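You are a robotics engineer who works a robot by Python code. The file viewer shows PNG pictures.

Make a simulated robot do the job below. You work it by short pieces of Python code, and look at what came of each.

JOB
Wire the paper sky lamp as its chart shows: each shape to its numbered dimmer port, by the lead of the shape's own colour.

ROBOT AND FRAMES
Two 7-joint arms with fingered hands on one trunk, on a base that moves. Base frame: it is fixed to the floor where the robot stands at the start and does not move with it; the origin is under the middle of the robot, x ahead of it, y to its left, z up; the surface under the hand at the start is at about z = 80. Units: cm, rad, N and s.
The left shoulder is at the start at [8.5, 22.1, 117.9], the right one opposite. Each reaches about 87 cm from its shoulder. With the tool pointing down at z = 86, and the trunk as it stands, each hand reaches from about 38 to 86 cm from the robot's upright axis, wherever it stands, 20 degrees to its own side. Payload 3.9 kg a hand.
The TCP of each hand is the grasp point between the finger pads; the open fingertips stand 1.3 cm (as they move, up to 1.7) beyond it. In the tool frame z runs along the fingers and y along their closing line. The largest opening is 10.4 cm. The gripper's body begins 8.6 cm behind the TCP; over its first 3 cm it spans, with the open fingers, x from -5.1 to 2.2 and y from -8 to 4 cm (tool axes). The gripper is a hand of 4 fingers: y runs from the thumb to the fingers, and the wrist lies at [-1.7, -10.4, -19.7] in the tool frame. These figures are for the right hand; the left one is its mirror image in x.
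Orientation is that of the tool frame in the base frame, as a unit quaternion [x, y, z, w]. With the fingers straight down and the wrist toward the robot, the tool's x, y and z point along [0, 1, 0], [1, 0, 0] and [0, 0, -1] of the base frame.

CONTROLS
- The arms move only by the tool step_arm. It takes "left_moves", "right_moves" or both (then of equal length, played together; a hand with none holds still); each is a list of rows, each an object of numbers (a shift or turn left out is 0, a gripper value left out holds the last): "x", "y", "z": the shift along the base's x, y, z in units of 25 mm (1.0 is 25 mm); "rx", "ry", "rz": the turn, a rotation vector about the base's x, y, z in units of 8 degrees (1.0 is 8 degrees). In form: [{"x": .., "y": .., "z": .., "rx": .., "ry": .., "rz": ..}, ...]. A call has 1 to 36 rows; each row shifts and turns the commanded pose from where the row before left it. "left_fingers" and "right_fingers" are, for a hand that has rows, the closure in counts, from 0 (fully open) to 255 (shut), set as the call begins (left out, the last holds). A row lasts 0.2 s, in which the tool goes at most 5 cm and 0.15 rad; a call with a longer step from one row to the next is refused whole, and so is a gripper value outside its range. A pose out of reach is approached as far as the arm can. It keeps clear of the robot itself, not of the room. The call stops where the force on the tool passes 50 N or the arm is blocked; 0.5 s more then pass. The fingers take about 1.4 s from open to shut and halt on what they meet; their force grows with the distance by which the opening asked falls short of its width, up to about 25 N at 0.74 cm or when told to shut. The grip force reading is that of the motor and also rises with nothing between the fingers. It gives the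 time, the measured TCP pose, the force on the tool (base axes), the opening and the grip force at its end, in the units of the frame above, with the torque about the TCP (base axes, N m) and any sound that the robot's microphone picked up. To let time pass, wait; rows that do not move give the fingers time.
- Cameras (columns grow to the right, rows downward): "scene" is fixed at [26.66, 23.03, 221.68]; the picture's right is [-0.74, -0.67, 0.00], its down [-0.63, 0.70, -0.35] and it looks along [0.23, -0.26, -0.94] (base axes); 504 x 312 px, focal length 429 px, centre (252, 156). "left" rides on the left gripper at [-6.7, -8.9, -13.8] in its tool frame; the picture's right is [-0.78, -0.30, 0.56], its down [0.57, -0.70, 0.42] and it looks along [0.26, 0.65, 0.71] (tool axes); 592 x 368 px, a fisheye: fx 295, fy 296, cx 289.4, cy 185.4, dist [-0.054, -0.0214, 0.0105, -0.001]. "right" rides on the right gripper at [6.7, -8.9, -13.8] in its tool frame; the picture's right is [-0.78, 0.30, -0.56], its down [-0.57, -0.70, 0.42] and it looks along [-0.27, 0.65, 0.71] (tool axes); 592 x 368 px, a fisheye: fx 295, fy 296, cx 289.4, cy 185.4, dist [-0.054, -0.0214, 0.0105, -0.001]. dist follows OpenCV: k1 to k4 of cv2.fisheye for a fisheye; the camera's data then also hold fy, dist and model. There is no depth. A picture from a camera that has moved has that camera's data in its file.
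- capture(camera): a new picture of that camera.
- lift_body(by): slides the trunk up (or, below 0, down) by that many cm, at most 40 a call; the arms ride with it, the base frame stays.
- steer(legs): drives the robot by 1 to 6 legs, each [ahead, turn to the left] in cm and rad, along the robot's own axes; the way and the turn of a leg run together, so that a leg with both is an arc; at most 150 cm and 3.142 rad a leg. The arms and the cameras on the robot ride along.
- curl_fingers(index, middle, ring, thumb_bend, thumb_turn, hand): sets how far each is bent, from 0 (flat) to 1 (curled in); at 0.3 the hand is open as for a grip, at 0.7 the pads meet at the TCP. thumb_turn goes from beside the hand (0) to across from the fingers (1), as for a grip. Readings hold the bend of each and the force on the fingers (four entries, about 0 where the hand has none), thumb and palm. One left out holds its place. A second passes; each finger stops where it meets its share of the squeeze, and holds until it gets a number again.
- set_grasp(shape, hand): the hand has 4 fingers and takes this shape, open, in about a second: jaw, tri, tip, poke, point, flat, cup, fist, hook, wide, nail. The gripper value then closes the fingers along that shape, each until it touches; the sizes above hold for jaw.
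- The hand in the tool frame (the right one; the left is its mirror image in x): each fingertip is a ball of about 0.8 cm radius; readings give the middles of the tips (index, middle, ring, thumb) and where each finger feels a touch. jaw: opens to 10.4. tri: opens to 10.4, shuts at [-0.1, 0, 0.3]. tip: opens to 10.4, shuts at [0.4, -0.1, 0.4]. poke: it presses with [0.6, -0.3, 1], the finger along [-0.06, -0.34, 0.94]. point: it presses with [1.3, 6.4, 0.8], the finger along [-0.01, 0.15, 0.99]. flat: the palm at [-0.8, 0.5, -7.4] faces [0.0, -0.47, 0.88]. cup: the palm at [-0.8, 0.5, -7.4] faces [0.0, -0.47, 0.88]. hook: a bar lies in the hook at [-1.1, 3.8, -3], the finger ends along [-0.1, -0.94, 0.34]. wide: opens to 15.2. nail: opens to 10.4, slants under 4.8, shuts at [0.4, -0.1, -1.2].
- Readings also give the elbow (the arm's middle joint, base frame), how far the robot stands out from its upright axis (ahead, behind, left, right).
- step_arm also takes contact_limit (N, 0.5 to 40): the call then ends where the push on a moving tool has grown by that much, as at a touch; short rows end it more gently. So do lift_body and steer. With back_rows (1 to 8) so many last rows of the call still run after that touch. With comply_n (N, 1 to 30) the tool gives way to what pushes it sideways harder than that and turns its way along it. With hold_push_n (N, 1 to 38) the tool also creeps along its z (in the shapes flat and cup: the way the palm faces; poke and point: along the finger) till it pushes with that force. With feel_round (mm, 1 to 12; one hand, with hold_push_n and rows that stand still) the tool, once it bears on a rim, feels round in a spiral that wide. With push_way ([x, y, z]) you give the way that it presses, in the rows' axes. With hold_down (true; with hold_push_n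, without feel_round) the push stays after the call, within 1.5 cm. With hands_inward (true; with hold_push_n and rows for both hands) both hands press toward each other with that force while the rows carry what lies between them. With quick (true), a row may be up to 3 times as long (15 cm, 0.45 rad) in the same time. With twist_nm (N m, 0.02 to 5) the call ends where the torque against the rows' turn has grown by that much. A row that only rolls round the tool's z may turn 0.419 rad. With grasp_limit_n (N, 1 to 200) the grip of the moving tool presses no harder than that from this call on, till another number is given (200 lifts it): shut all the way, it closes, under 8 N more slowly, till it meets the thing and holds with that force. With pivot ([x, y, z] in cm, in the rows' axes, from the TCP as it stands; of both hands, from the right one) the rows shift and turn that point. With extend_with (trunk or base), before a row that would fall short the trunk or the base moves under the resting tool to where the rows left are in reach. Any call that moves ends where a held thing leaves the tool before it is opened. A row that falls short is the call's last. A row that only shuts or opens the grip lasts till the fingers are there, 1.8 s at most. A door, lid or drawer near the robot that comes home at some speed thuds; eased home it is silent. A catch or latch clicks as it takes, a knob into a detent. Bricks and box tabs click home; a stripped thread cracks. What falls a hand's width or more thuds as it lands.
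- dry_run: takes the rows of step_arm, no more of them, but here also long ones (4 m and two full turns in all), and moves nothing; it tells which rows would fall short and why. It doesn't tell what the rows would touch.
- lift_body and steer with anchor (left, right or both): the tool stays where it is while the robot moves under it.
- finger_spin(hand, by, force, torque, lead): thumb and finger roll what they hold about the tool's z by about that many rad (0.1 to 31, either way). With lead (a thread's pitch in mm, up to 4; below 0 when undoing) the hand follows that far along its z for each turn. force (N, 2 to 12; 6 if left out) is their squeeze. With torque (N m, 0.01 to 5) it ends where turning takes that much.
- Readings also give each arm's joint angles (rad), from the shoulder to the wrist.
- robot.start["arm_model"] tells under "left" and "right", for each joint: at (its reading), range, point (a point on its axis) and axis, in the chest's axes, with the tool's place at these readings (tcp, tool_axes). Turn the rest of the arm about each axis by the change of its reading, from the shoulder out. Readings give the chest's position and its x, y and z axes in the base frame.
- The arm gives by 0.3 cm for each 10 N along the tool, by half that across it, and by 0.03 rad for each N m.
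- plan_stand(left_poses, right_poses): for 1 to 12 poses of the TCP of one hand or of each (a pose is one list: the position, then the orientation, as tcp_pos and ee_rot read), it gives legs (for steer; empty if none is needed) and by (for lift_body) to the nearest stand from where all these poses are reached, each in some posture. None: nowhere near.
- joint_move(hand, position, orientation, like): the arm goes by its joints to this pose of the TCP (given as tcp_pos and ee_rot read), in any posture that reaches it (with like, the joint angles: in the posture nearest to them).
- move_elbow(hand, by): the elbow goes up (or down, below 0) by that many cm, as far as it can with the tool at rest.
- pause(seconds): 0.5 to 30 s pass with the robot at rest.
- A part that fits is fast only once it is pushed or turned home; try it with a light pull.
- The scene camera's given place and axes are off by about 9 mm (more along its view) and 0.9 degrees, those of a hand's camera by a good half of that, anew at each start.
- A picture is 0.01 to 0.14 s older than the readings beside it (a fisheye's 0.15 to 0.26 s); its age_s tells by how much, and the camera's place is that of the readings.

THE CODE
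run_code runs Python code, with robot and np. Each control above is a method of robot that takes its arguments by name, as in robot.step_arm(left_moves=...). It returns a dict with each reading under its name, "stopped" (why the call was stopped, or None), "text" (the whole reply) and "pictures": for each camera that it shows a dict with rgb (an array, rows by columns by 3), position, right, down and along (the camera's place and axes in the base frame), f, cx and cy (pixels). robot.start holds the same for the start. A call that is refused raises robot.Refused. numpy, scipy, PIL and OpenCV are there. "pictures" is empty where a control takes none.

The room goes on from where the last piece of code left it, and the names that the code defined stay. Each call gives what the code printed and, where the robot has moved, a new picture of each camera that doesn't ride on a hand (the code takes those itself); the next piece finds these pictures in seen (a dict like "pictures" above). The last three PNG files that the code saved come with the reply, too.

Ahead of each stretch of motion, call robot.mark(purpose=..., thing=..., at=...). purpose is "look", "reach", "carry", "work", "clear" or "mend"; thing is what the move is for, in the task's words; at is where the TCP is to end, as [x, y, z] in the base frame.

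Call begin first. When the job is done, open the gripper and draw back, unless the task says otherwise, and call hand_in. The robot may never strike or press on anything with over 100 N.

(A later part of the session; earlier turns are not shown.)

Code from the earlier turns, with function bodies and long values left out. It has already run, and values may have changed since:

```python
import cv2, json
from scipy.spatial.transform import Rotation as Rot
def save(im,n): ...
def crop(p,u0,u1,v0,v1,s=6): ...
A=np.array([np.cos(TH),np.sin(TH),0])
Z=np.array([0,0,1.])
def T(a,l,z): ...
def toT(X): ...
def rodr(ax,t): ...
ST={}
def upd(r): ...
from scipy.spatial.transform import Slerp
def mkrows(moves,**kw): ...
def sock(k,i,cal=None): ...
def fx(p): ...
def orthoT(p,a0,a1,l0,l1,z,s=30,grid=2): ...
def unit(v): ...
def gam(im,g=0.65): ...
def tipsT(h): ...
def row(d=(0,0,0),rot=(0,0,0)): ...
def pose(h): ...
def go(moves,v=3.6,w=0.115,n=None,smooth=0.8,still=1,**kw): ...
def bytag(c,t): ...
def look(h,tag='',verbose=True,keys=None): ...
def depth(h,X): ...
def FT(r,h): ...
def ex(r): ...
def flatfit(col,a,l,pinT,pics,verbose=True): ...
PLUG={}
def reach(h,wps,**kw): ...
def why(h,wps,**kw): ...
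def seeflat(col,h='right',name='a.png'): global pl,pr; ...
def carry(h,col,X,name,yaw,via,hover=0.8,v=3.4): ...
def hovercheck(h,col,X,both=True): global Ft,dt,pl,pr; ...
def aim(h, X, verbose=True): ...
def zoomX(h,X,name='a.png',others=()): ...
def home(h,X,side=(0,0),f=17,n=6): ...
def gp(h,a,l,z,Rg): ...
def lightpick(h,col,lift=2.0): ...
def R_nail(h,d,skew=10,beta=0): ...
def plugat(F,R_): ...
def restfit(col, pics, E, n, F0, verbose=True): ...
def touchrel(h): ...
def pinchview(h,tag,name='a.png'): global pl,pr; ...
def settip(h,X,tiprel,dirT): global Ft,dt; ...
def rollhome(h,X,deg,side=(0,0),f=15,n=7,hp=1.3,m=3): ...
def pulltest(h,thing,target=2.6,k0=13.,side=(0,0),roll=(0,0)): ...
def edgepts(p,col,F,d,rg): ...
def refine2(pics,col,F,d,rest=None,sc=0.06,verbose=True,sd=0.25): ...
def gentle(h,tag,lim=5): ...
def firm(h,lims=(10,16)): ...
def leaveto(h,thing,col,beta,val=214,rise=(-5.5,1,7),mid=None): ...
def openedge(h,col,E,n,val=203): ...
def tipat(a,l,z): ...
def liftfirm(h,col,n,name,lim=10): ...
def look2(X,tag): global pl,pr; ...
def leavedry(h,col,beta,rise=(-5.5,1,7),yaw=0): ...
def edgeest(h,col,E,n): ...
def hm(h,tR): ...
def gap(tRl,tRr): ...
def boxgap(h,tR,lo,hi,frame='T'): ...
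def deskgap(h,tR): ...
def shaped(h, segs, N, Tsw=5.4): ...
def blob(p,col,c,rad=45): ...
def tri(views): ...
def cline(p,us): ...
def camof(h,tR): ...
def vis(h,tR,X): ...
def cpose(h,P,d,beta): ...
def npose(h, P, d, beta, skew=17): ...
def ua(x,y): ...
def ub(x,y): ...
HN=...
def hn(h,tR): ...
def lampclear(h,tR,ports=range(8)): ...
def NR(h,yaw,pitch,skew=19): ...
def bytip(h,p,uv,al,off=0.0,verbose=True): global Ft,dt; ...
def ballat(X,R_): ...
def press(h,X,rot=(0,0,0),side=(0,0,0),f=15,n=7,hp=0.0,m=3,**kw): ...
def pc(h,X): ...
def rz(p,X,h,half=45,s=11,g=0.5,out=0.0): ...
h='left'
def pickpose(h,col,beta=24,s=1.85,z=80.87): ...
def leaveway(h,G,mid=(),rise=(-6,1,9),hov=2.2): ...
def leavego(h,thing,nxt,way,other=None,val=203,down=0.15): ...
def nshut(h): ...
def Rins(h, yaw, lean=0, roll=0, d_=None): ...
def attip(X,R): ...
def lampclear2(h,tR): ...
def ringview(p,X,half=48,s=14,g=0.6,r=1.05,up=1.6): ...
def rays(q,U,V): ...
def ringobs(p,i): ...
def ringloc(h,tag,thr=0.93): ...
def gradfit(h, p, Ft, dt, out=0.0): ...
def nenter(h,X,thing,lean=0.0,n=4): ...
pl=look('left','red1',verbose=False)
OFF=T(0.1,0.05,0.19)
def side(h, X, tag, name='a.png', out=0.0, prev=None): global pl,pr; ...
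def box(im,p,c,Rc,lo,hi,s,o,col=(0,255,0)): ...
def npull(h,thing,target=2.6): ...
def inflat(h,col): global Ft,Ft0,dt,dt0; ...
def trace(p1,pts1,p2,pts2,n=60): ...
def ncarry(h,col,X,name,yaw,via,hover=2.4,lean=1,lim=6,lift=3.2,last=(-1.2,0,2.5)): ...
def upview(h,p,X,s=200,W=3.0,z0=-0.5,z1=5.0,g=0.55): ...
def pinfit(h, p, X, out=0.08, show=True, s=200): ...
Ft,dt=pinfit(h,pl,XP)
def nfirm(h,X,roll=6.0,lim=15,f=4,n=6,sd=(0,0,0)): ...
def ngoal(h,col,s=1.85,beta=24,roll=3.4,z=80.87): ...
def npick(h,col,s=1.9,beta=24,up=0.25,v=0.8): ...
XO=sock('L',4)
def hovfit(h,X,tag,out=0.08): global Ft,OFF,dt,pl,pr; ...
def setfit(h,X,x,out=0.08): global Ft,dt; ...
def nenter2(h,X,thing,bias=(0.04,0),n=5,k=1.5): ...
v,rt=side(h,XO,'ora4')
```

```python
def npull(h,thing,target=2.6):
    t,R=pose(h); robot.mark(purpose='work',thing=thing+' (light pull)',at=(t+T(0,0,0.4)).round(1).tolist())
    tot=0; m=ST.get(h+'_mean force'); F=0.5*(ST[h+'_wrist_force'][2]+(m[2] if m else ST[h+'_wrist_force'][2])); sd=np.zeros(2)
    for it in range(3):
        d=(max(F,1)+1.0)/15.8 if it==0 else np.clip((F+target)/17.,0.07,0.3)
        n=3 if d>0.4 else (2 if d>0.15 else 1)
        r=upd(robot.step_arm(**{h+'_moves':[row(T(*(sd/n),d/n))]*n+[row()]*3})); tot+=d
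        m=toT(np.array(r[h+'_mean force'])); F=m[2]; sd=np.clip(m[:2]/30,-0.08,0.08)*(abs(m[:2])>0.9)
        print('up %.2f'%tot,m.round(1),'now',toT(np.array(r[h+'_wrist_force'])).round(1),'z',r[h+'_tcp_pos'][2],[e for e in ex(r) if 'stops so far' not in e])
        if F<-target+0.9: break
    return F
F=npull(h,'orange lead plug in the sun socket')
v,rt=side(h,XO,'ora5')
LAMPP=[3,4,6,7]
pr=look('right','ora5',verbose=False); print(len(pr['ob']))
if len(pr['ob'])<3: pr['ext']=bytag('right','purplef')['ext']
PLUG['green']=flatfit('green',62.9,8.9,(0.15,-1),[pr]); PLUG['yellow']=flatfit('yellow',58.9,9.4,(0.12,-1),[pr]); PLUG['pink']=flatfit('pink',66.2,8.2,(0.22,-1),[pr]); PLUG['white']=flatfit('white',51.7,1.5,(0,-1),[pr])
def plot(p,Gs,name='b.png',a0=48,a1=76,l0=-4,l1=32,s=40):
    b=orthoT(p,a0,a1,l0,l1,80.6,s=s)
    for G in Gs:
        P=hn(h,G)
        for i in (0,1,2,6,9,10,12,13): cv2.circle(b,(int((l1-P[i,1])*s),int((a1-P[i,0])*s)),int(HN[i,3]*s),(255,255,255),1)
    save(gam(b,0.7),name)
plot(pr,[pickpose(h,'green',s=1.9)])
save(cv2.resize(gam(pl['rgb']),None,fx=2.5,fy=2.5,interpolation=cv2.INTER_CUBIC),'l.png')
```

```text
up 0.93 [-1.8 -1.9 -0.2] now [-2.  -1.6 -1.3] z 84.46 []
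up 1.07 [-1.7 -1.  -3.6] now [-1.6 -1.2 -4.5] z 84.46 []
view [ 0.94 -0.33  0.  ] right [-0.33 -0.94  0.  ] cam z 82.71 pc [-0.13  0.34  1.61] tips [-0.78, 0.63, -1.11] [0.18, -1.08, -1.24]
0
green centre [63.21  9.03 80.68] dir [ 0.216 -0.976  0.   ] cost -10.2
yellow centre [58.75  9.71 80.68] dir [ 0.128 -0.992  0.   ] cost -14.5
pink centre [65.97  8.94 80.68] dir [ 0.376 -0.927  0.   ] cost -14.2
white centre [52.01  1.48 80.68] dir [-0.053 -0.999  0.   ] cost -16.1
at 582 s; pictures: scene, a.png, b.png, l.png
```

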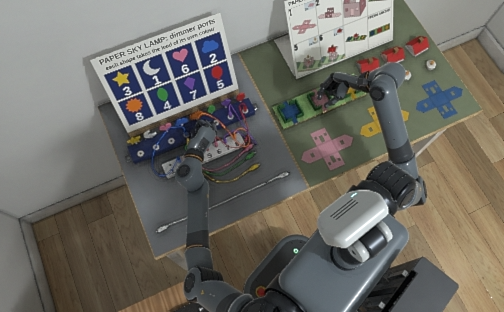

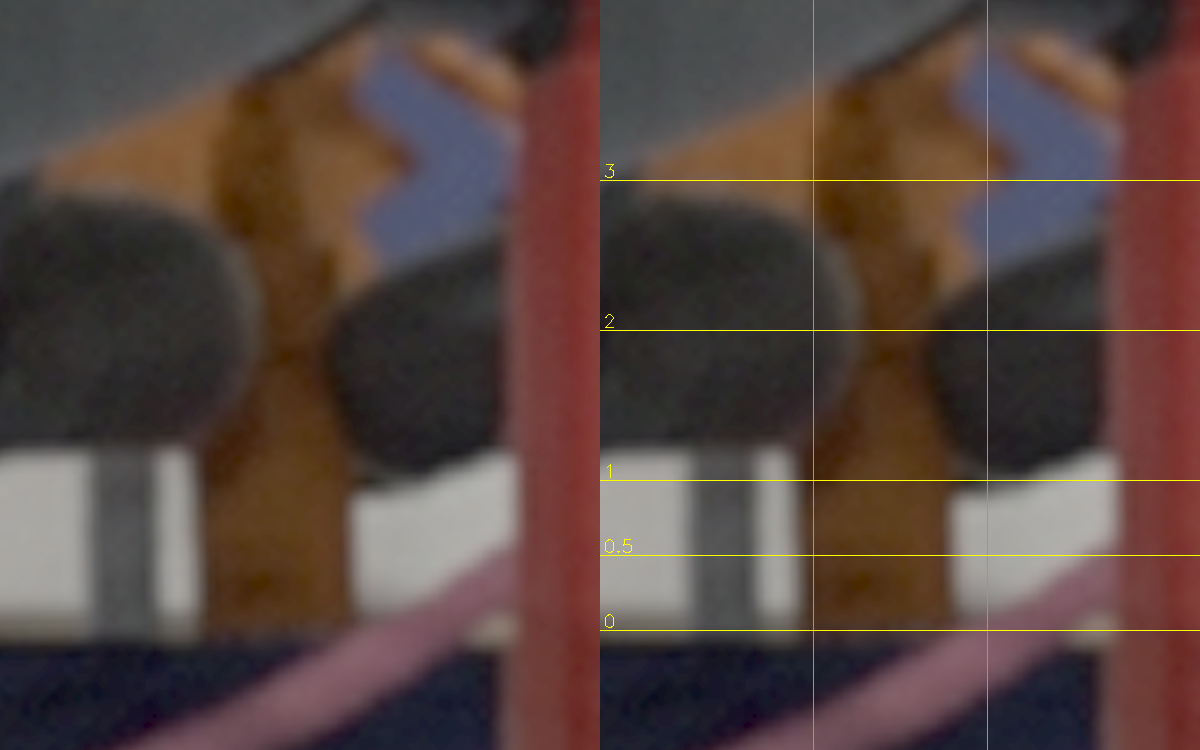

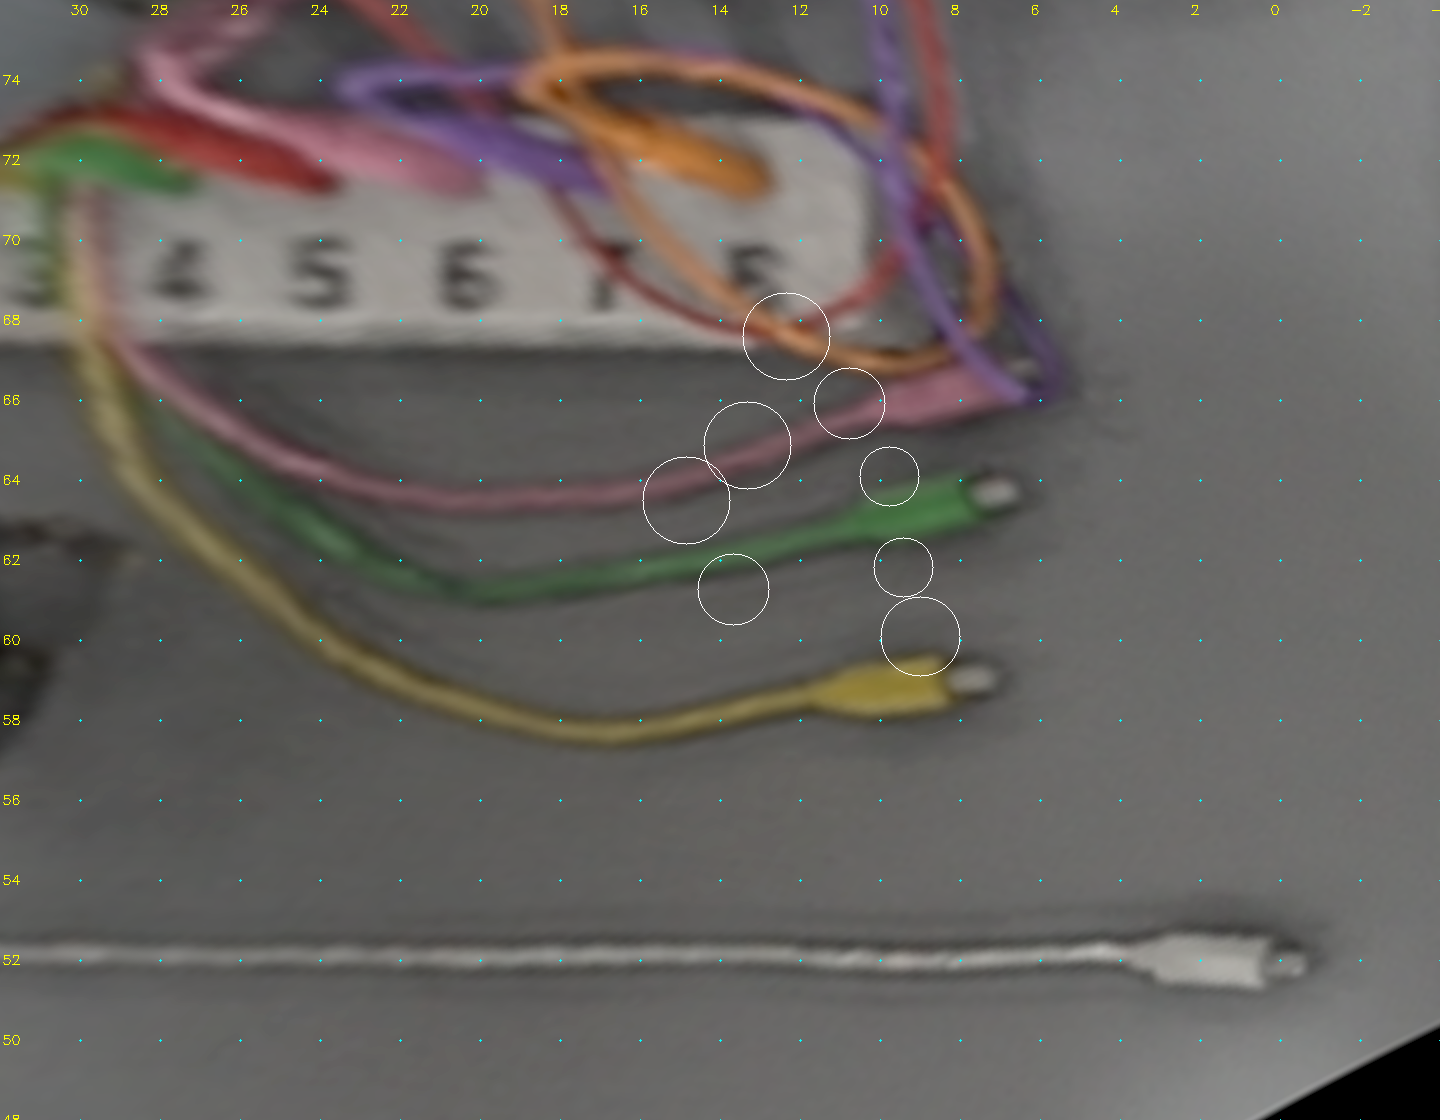

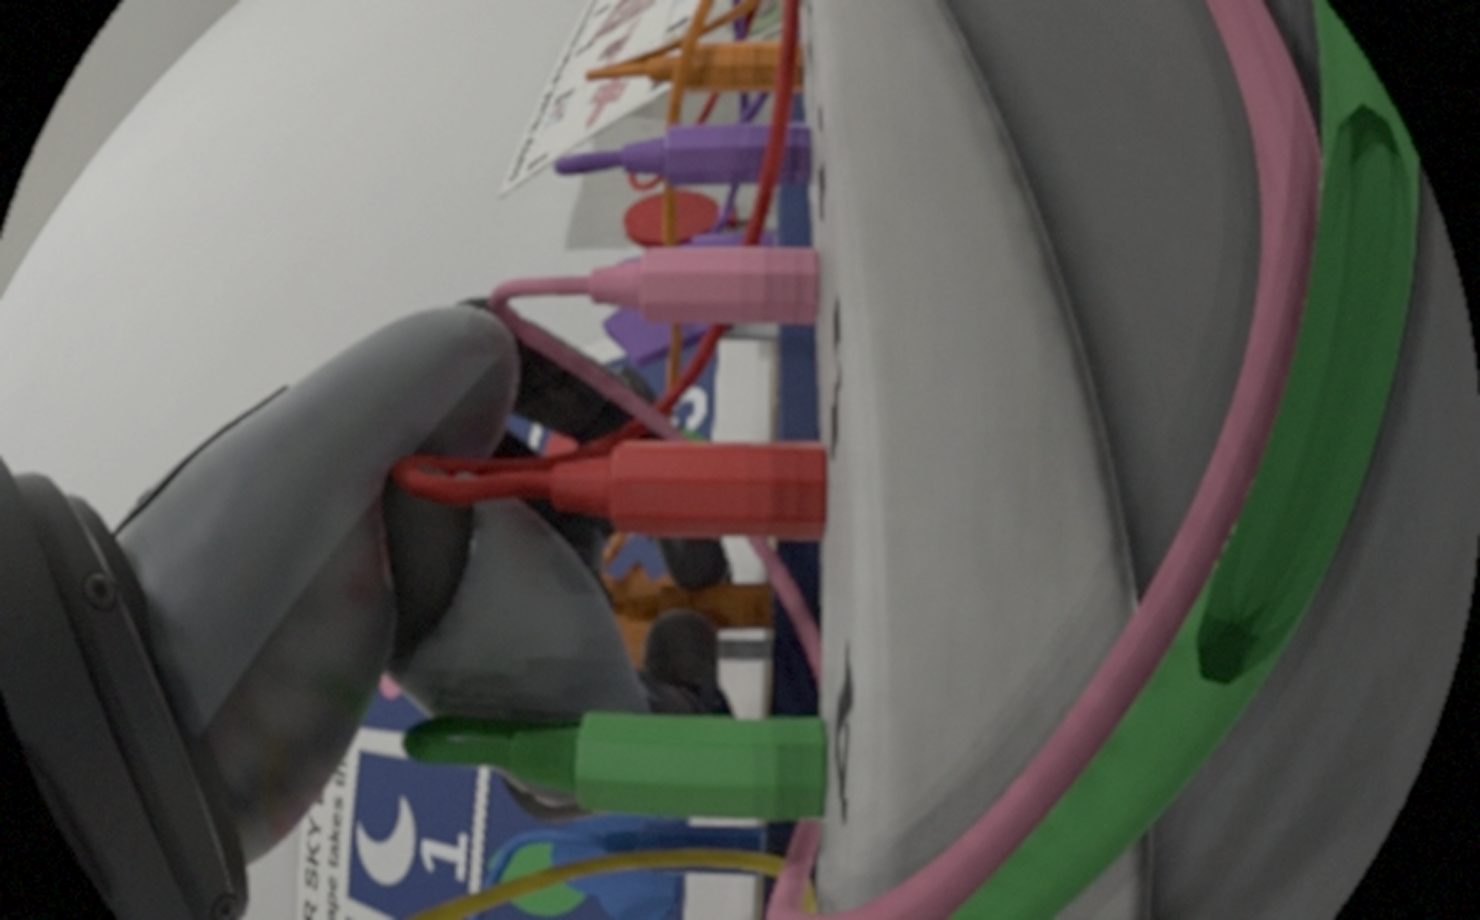

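```python
def leaveway(h,G,mid=(),rise=(-6,1,9),hov=2.2,back=2.2,up=1.4):
    t,R=pose(h); S_=Slerp([0,1],Rot.from_matrix([R,G[1]])); b=t-R[:,2]*back+T(0,0,up)
    return [(b,R),(t+T(*rise),S_(0.12).as_matrix())]+[(p_,S_(f).as_matrix()) for p_,f in mid]+[(G[0]+T(-0.5,1,hov+6),S_(0.97).as_matrix()),(G[0]+hov*Z,G[1])]
G=pickpose(h,'yellow',beta=23,s=1.9); G=(G[0]-0.25*A,G[1])
wl=leaveway(h,G,rise=(-7,0.5,9),mid=[(T(63,15,95),0.6)]); print(why(h,wl))
for w in wl: print(toT(w[0]).round(1),(hn(h,w)[:,2]-HN[:,3]).min().round(1),hn(h,w)[19].round(1))
r=leavego(h,'orange lead plug','yellow lead plug',wl,down=0.25,val=212)
seeflat('yellow',h,'a.png'); PLUG['green']=flatfit('green',63.2,9,(0.2,-1),[pr])
save(gam(crop(pr,50,230,100,310,6),0.7),'r.png')
print(len(pl['ob']),len(pr['ob']),tipsT(h).round(2))
```

```text
(22, 'every row is in reach')
[78.  20.8 87. ] 83.2 [61.3 26.6 85.2]
[72.9 21.3 93.6] 91.4 [55.5 24.3 93.4]
[63. 15. 95.] 94.9 [ 48.7  10.5 104.4]
[58.  11.3 87.7] 88.3 [ 51.2   7.3 103.6]
[58.5 10.3 81.7] 82.3 [52.4  6.6 97.9]
release 1.91 ('F', [-0.2, -0.6, -0.6], 'mean', None) ['stops so far: 1']
rows 22 4 ('F', [-0.6, -0.6, 0.5], 'mean', [0.1, -0.3, 0.2]) ['stops so far: 1'] err [-0.09 -0.17 -0.11]
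yellow centre [58.84  9.64 80.68] dir [ 0.134 -0.991  0.   ] cost -32.7
green centre [63.21  8.95 80.68] dir [ 0.229 -0.974  0.   ] cost -10.1
0 0 [[60.04 10.25 82.79]
 [57.45 12.56 85.45]
 [56.25 14.32 85.53]
 [56.71  9.83 82.98]]
at 588 s; pictures: scene, a.png, r.png
```

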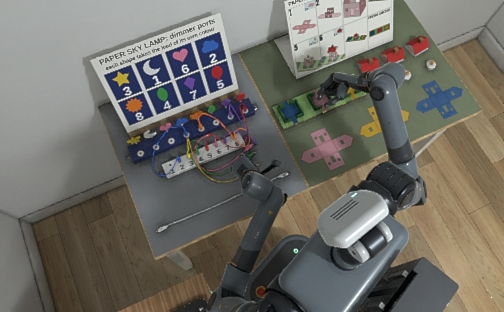

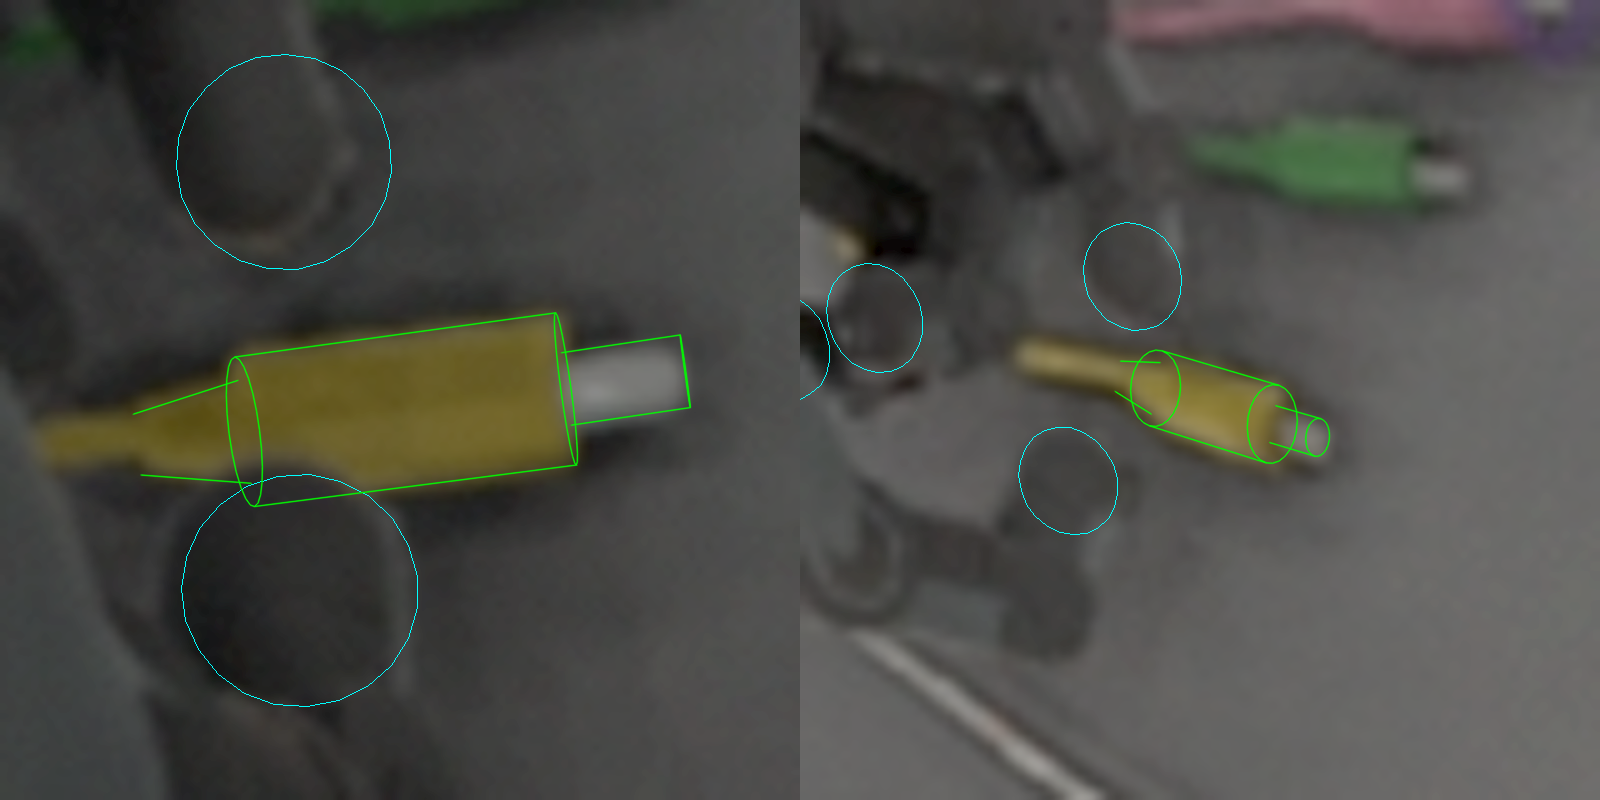

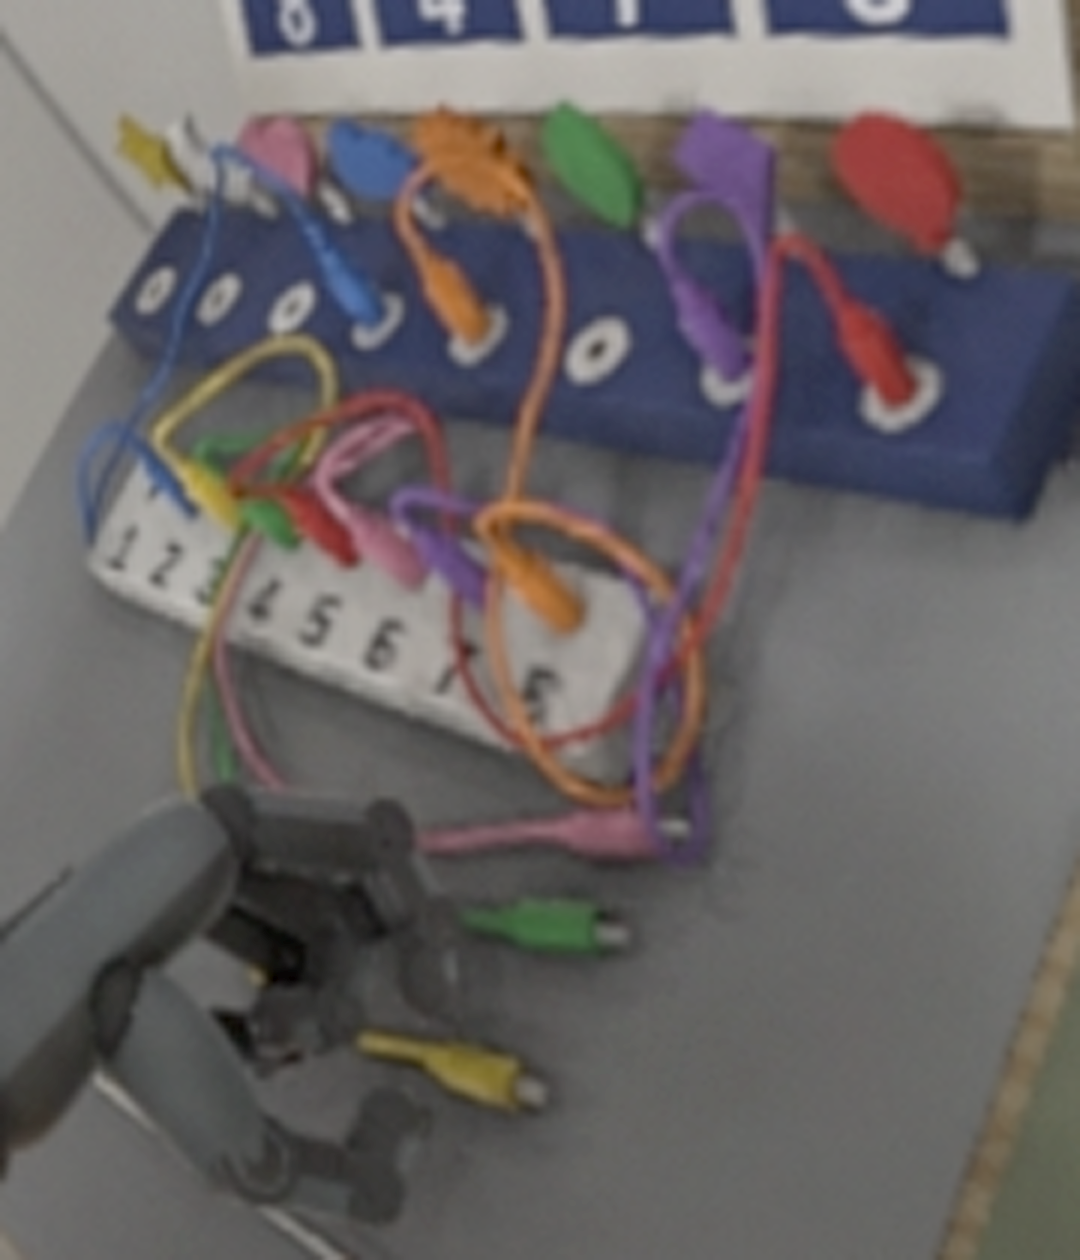

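```python
def nslant(h,col,pts,s=1.9,beta=24,yaw=0.0,v=0.6):
    c,d=PLUG[col]; n=np.cross(Z,d); G=ngoal(h,col,s,beta); P=c+(1.3-s)*d; way=[]
    for i,(x,z) in enumerate(pts):
        Ry=rodr(Z,np.radians(yaw*i/(len(pts)-1))); way.append((P+Ry@(G[0]-P)+x*n+z*Z,Ry@G[1]))
    robot.mark(purpose='reach',thing=col+' lead plug',at=way[-1][0].round(1).tolist())
    r=go({h:way},v=v,w=0.06,smooth=0.4,still=0); PLUG[col]=(c+pts[-1][0]*n,rodr(Z,np.radians(yaw))@d); return r
def nstand(h):
    r=upd(robot.step_arm(**{h+'_moves':[row()]*3},hold_push_n=3,push_way=[0,0,-1])); print('stand',tipsT(h)[[0,3]].round(2),FT(r,h),r[h+'_finger forces'],r.get(h+'_touch')); return r
r=nslant(h,'yellow',[(-0.15,0.9),(-0.6,0.22)],s=2.0,beta=23); r=nstand(h)
tp=tipsT(h); ff=ST['left_finger forces']
if max(tp[0,2],tp[3,2])<81.15 and ff[1]+ff[2]<1:
    r=nshut(h)
pinchview(h,'yelp'); inflat(h,'yellow')
```

```text
left rows 6 err [0.11 0.15 0.09] rot 0.005 w 1.9 ff [0.0, 0.1, 0.1, 0.1, 0.1, 0.0] F [0.5, -0.9, -0.6]
   >> ['stops so far: 1']
stand [[60.06 10.65 80.9 ]
 [56.72 10.23 80.88]] ('F', [0.1, -0.5, 1.9], 'mean', [-0.2, -0.2, 0.4]) [0.1, 0.0, 0.1, 0.0, 2.2, 0.1] [None, None, None, [0.49, -1.12, -0.6]]
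shut [[59.37 10.51 80.88]
 [57.08 10.25 80.92]] ('F', [-0.9, 0.4, 3.2], 'mean', [-0.4, -0.3, 2.7]) [3.3, 0.0, 0.1, 0.1, 5.3, 0.1] [[-0.79, 0.88, -1.19], [1.1, -0.23, -5.38], [2.93, -0.62, -6.07], [-0.15, -1.33, -1.37]] [[-0.58, 0.27, -1.05], None, None, [0.1, -0.62, -1.08]] ['stops so far: 1']
yellow centre [58.37  9.41 80.68] dir [ 0.151 -0.988  0.   ] cost -19.1
[-2.33 -0.71 -0.24] [-0.885 -0.25   0.392]
pinch behind front 2.18, axis offset along closing 0.06, outward 0.20, angle to closing 2.1, alpha 67.0
at 592 s; pictures: scene, a.png
```

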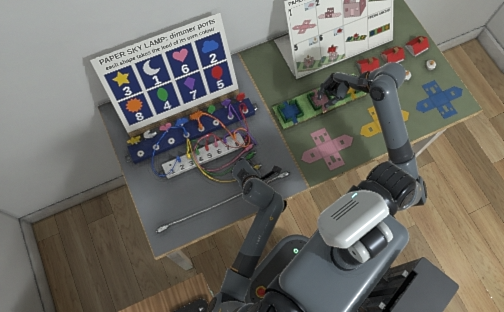

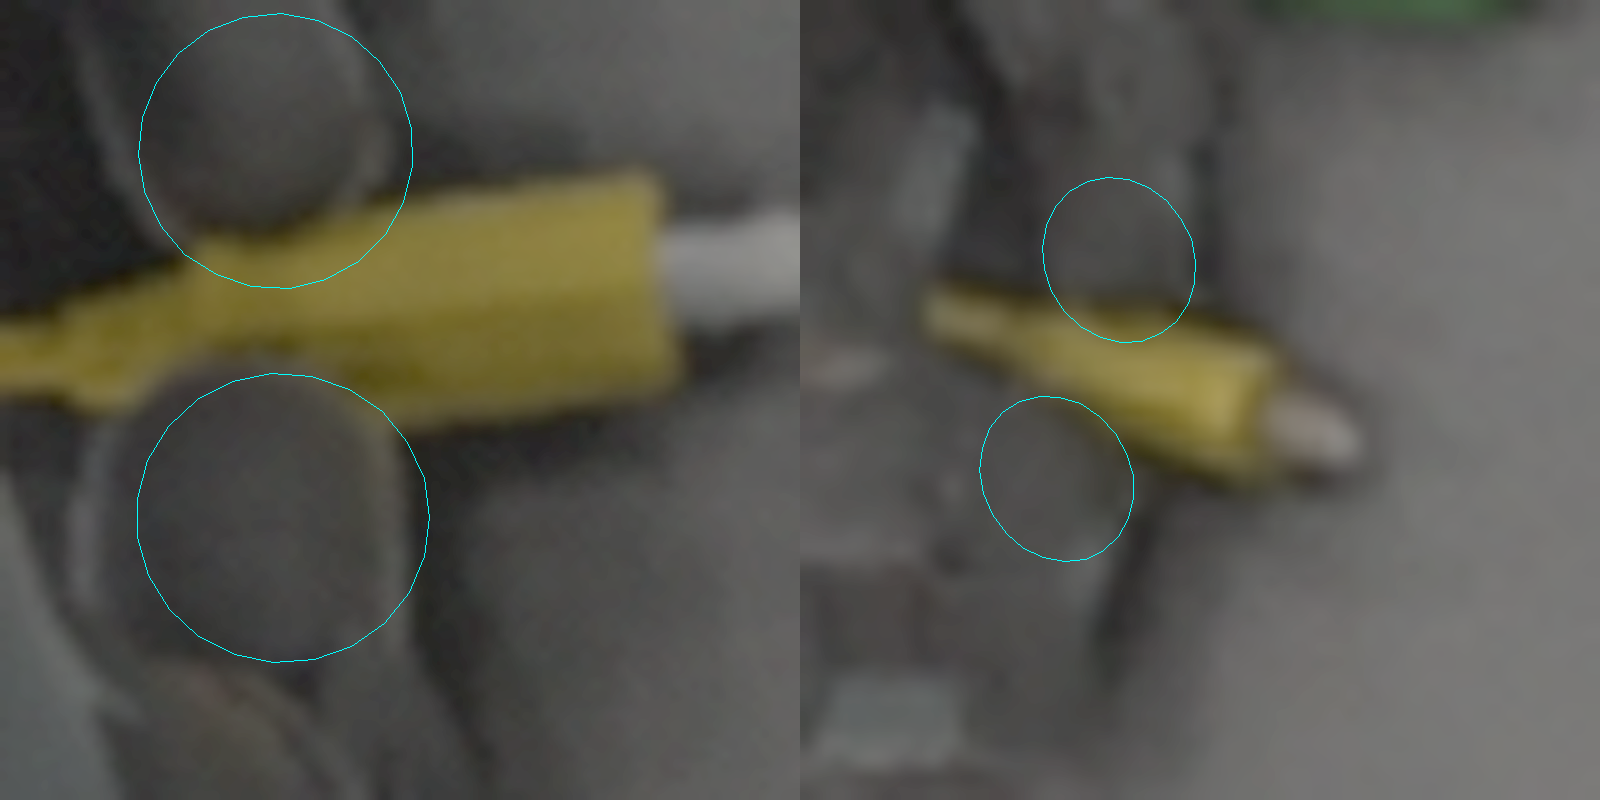

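```python
XY=sock('L',0)
for yaw in (-25,-18,-10):
    Rr=Rins(h,yaw,0); G_=attip(XY-1.6*Z,Rr); print(yaw,lampclear2(h,G_),deskgap(h,G_))
r=ncarry(h,'yellow',XY,'star',-18,[(T(57.5,16,91.5),0.28),(T(59,30,96),0.65),(T(66,41.5,96),0.92),(T(76,43,93.5),1.0)],lean=0.5,lim=6,last=(-0.6,0,2.2))
if r: hovfit(h,XY,'yelh')
```

```text
-25 ('plugs', (4.0, 1, 2), 'shapes', (1.4, 12), 'cam', [68.3, 55.4, 81.9], 'lampplugs', (9, 0, 0), 'box', 3.7) (np.float64(31.4), 16)
-18 ('plugs', (4.0, 1, 2), 'shapes', (1.5, 12), 'cam', [66.9, 53.9, 81.9], 'lampplugs', (9, 0, 0), 'box', 3.8) (np.float64(29.7), 16)
-10 ('plugs', (3.7, 1, 3), 'shapes', (1.7, 12), 'cam', [65.4, 52.1, 81.9], 'lampplugs', (9, 0, 0), 'box', 4.1) (np.float64(27.9), 16)
[58.3 10.3 84.2] low 84.7 cam [50.5  6.2 99.6]
[57.5 16.  91.5] low 91.4 cam [ 43.7  12.2 101.9]
[59. 30. 96.] low 94.9 cam [41.6 32.6 97.9]
[66.  41.5 96. ] low 91.9 cam [51.2 51.  93.9]
[76.  43.  93.5] low 88.9 cam [62.7 54.4 90.9]
[79.6 42.5 90.9] low 86.3 cam [66.3 53.9 88.3]
[80.2 42.5 88.7] low 84.1 cam [66.9 53.9 86.1]
DRY: left hand would fall short: row 25 (row 25: the arm is stretched; short by 0.4 cm and 0.0 rad; the last pose is in reach with the trunk moved by -5.0 cm; with extend_with the robot looks for a place from which the rows are in reach)
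at 592 s; pictures: scene
```

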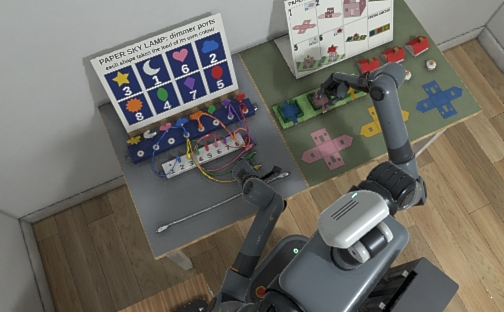

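```python
t,R=pose(h)
for yaw in (-10,0,10,20,28):
    Rr=Rins(h,yaw,3); G_=attip(XY-1.6*Z,Rr); S_=Slerp([0,1],Rot.from_matrix([R,Rr])); out=[]
    for ex_ in (0,1,2,3):
        way=[(p_,S_(f).as_matrix()) for p_,f in [(T(57.5,16,91.5),0.28),(T(59,30,96),0.65),(T(66,41.5,96),0.92),(T(76,43,93.5),1.0)]]+[(G_[0]+ex_*A,Rr)]
        out.append(reach(h,way))
    print(yaw,out,lampclear2(h,G_))
```

```text
-10 [True, False, False, False] ('plugs', (3.8, 1, 3), 'shapes', (1.6, 12), 'cam', [65.5, 52.1, 82.7], 'lampplugs', (9, 0, 0), 'box', 4.3)
0 [True, True, True, True] ('plugs', (3.1, 1, 3), 'shapes', (1.8, 10), 'cam', [64.1, 49.6, 82.7], 'lampplugs', (9, 0, 0), 'box', 4.2)
10 [True, True, True, True] ('plugs', (2.7, 1, 3), 'shapes', (1.5, 10), 'cam', [63.2, 46.9, 82.7], 'lampplugs', (9, 0, 0), 'box', 4.3)
20 [True, True, True, True] ('plugs', (2.9, 1, 3), 'shapes', (1.2, 1), 'cam', [62.7, 44.1, 82.7], 'lampplugs', (9, 0, 0), 'box', 4.6)
28 [True, True, True, True] ('plugs', (2.7, 1, 16), 'shapes', (0.8, 1), 'cam', [62.7, 41.8, 82.7], 'lampplugs', (9, 0, 0), 'box', 4.2)
at 592 s; pictures: scene
```

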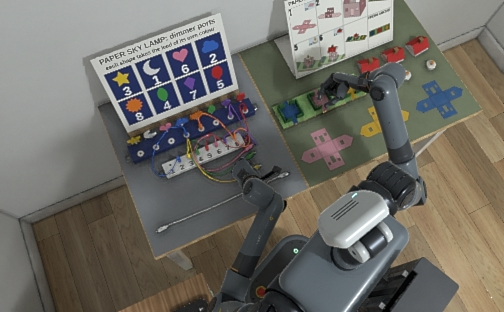

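```python
r=ncarry(h,'yellow',XY,'star',8,[(T(57.5,16,91.5),0.28),(T(59,30,96),0.65),(T(66,41.5,96),0.92),(T(76,43,93.5),1.0)],lean=2,lim=6,last=(-0.6,0,2.2))
if r: hovfit(h,XY,'yelh')
```

```text
[58.3 10.3 84.2] low 84.7 cam [50.7  6.  99.6]
[57.5 16.  91.5] low 91.6 cam [ 45.1  10.2 102.7]
[59. 30. 96.] low 95.3 cam [41.8 27.2 99.4]
[66.  41.5 96. ] low 92.8 cam [48.5 44.1 94.8]
[76.  43.  93.5] low 89.3 cam [59.  47.4 91.3]
[79.7 43.1 90.9] low 86.7 cam [62.7 47.5 88.7]
[80.3 43.1 88.7] low 84.5 cam [63.3 47.5 86.5]
24
('F', [-0.1, -0.6, 0.0], 'mean', [-0.1, 0.4, -0.1]) [2.8, 0.0, 0.0, 0.1, 2.6, 0.0] [[-0.72, 0.78, -1.13], [1.1, -0.28, -5.29], [3.01, -0.56, -6.05], [-0.18, -1.27, -1.36]] [[-0.52, 0.28, -0.85], None, None, [-0.25, -0.72, -0.81]] ['stops so far: 1']
ring 0 [-2.38 -2.38] 0.972
ring 1 [-2.5  -2.56] 0.634
ring 2 [-2.25 -2.19] 0.985
ring 3 [-1.5  -2.62] 0.569
res [[-0.01, -0.01], [0.05, 0.06]]
true - reading [0.11 0.12 0.09]
pinfit [0.07  0.013 0.045]
tip [0.29 0.02 2.16] dir [-0.052 -0.048 -0.997]
pinch behind front 2.25, axis offset along closing 0.01, outward 0.28, angle to closing 3.7, alpha 68.3
at 598 s; pictures: scene, a.png, b.png
```

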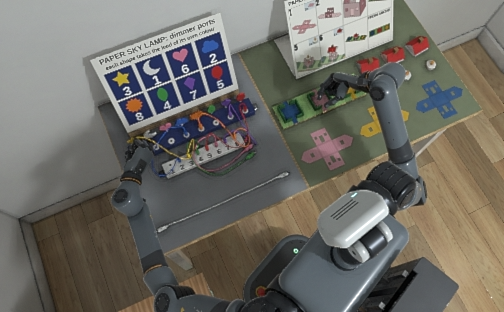

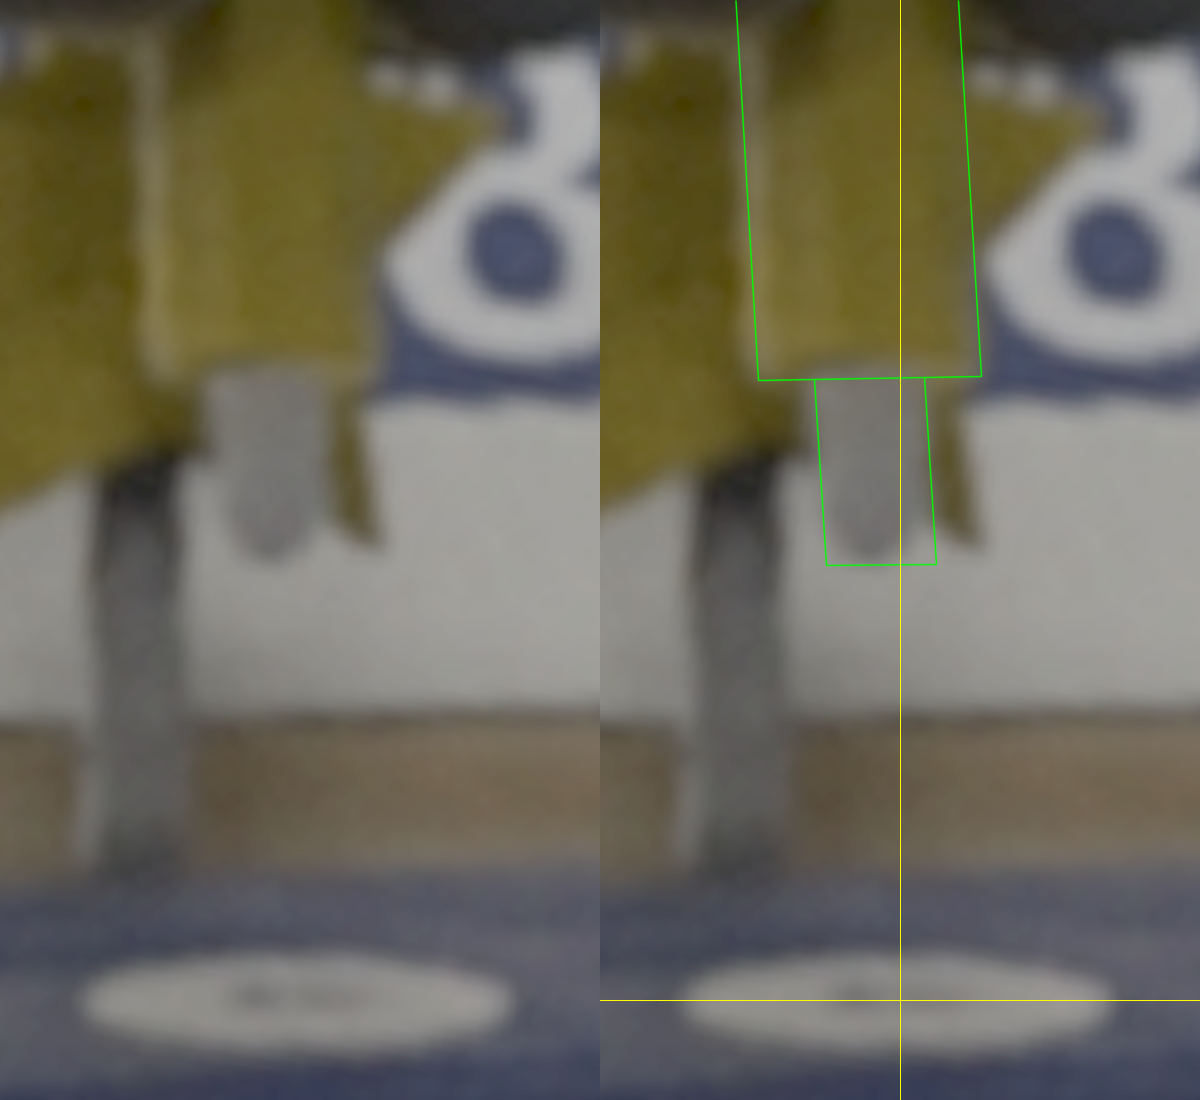

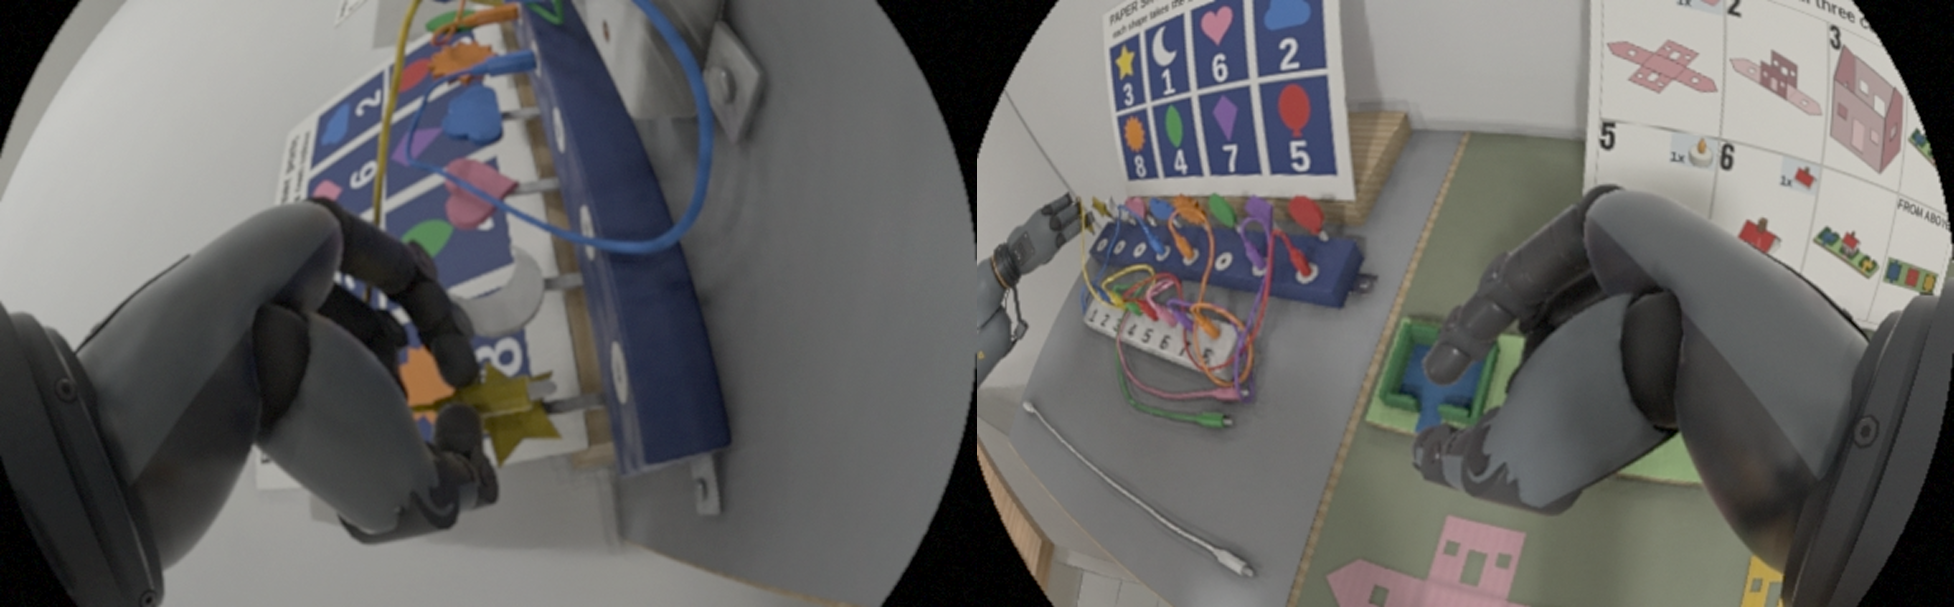

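```python
def nenter2(h,X,thing,bias=(0.0,0),n=5,extra=0.1,sink=0.06):
    t,R=pose(h); d=R@dt; G=attip(X+0.2*Z+T(*bias,0),R); p=pl if h=='left' else pr; v=unit((X-fx(p)['position'])*[1,1,0])
    back=v*((d@v)*2.5-extra)
    robot.mark(purpose='work',thing=thing,at=(G[0]-1.1*Z+back).round(1).tolist())
    a=mkrows({h:[(G[0]+0.5*Z,G[1]),G]},v=0.45,w=0.06,smooth=0.5)[h+'_moves']
    r=upd(robot.step_arm(**{h+'_moves':a+[row(T(0,0,-0.15))]*n+[row(back/2-sink/2*Z)]*2+[row()]},contact_limit=2.5,back_rows=3))
    print('enter',depth(h,X)+toT(OFF).round(2),'back',toT(back).round(2),FT(r,h),r[h+'_finger forces'],r[h+'_fingertips'][0],r[h+'_fingertips'][3],ex(r)); return r
setfit(h,XY,(0.07,-0.005,0.018))
r=nenter2(h,XY,'yellow lead plug into the star socket',sink=0.25)
v,rt=side(h,XY,'yel1'); print('pc.v %.2f'%(pc(h,XY)@toT(v)))
```

```text
tip [0.3  0.06 2.16] dir [-0.045 -0.022 -0.999]
enter [ 0.08  0.05 -0.27] back [-0.19  0.05  0.  ] ('F', [-0.1, -0.9, 0.1], 'mean', [-0.1, -0.0, -0.6]) [2.8, 0.0, 0.0, 0.0, 3.0, 0.0] [-0.75, 0.84, -1.22] [0.04, -1.27, -1.24] ['a touch in row 14; it went on from row 15', 'stops so far: 1']
view [ 0.97 -0.26  0.  ] right [-0.26 -0.97  0.  ] cam z 83.89 pc [0.01 0.11 3.02] tips [-0.75, 0.84, -1.22] [0.04, -1.27, -1.24]
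pc.v -0.02
at 602 s; pictures: scene, a.png
```

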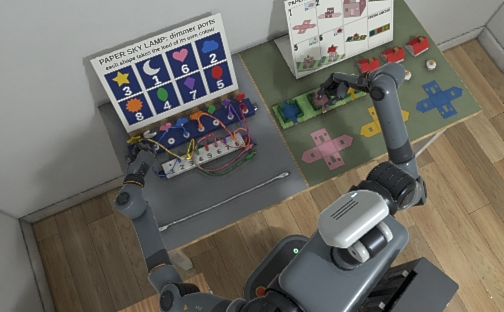

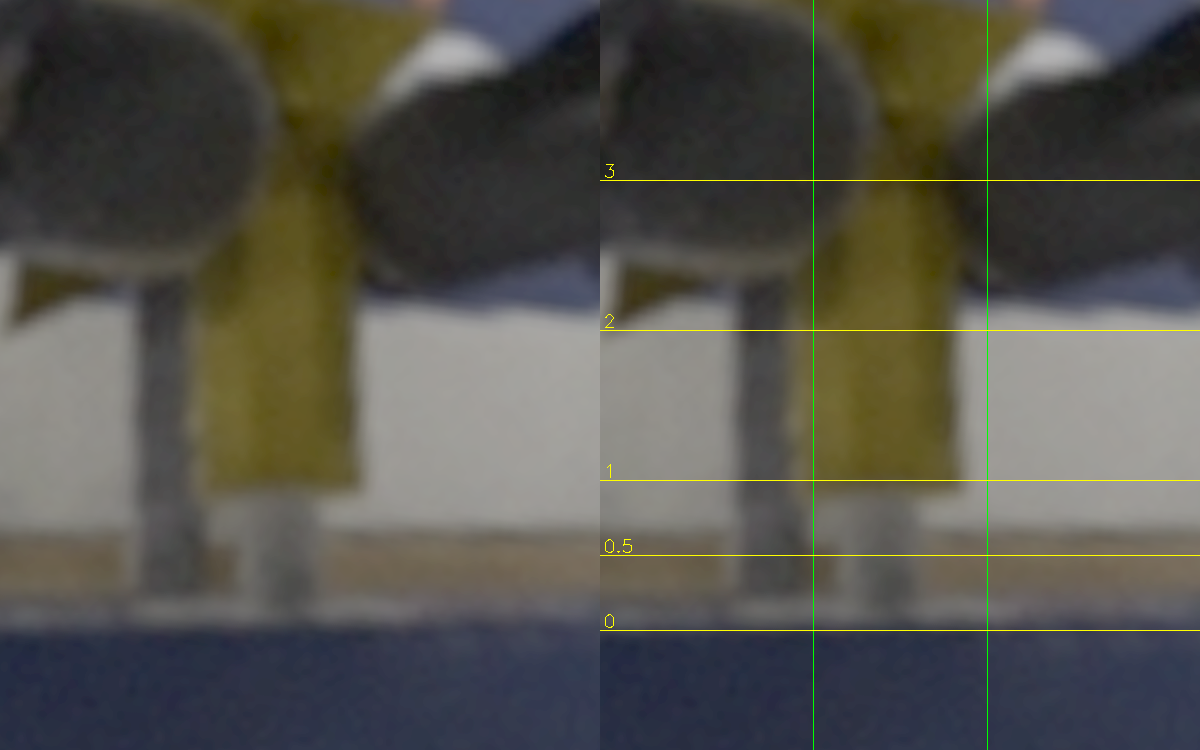

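```python
r=nfirm(h,XY,roll=2.0,lim=8,f=8,n=8,sd=-0.15*v)
v,rt=side(h,XY,'yel2'); print('pc.v %.2f'%(pc(h,XY)@toT(v)))
```

```text
press [-0.2   0.11 -1.27] F(T) [0.5 0.5 4.9] [1.7 0.6 5.4] [6.9, 0.0, 0.1, 0.0, 7.0, 0.0] []
view [ 0.96 -0.27  0.  ] right [-0.27 -0.96  0.  ] cam z 82.68 pc [-0.14  0.45  2.12] tips [-0.77, 0.76, -1.08] [0.16, -1.24, -1.29]
pc.v -0.25
at 604 s; pictures: scene, a.png
```

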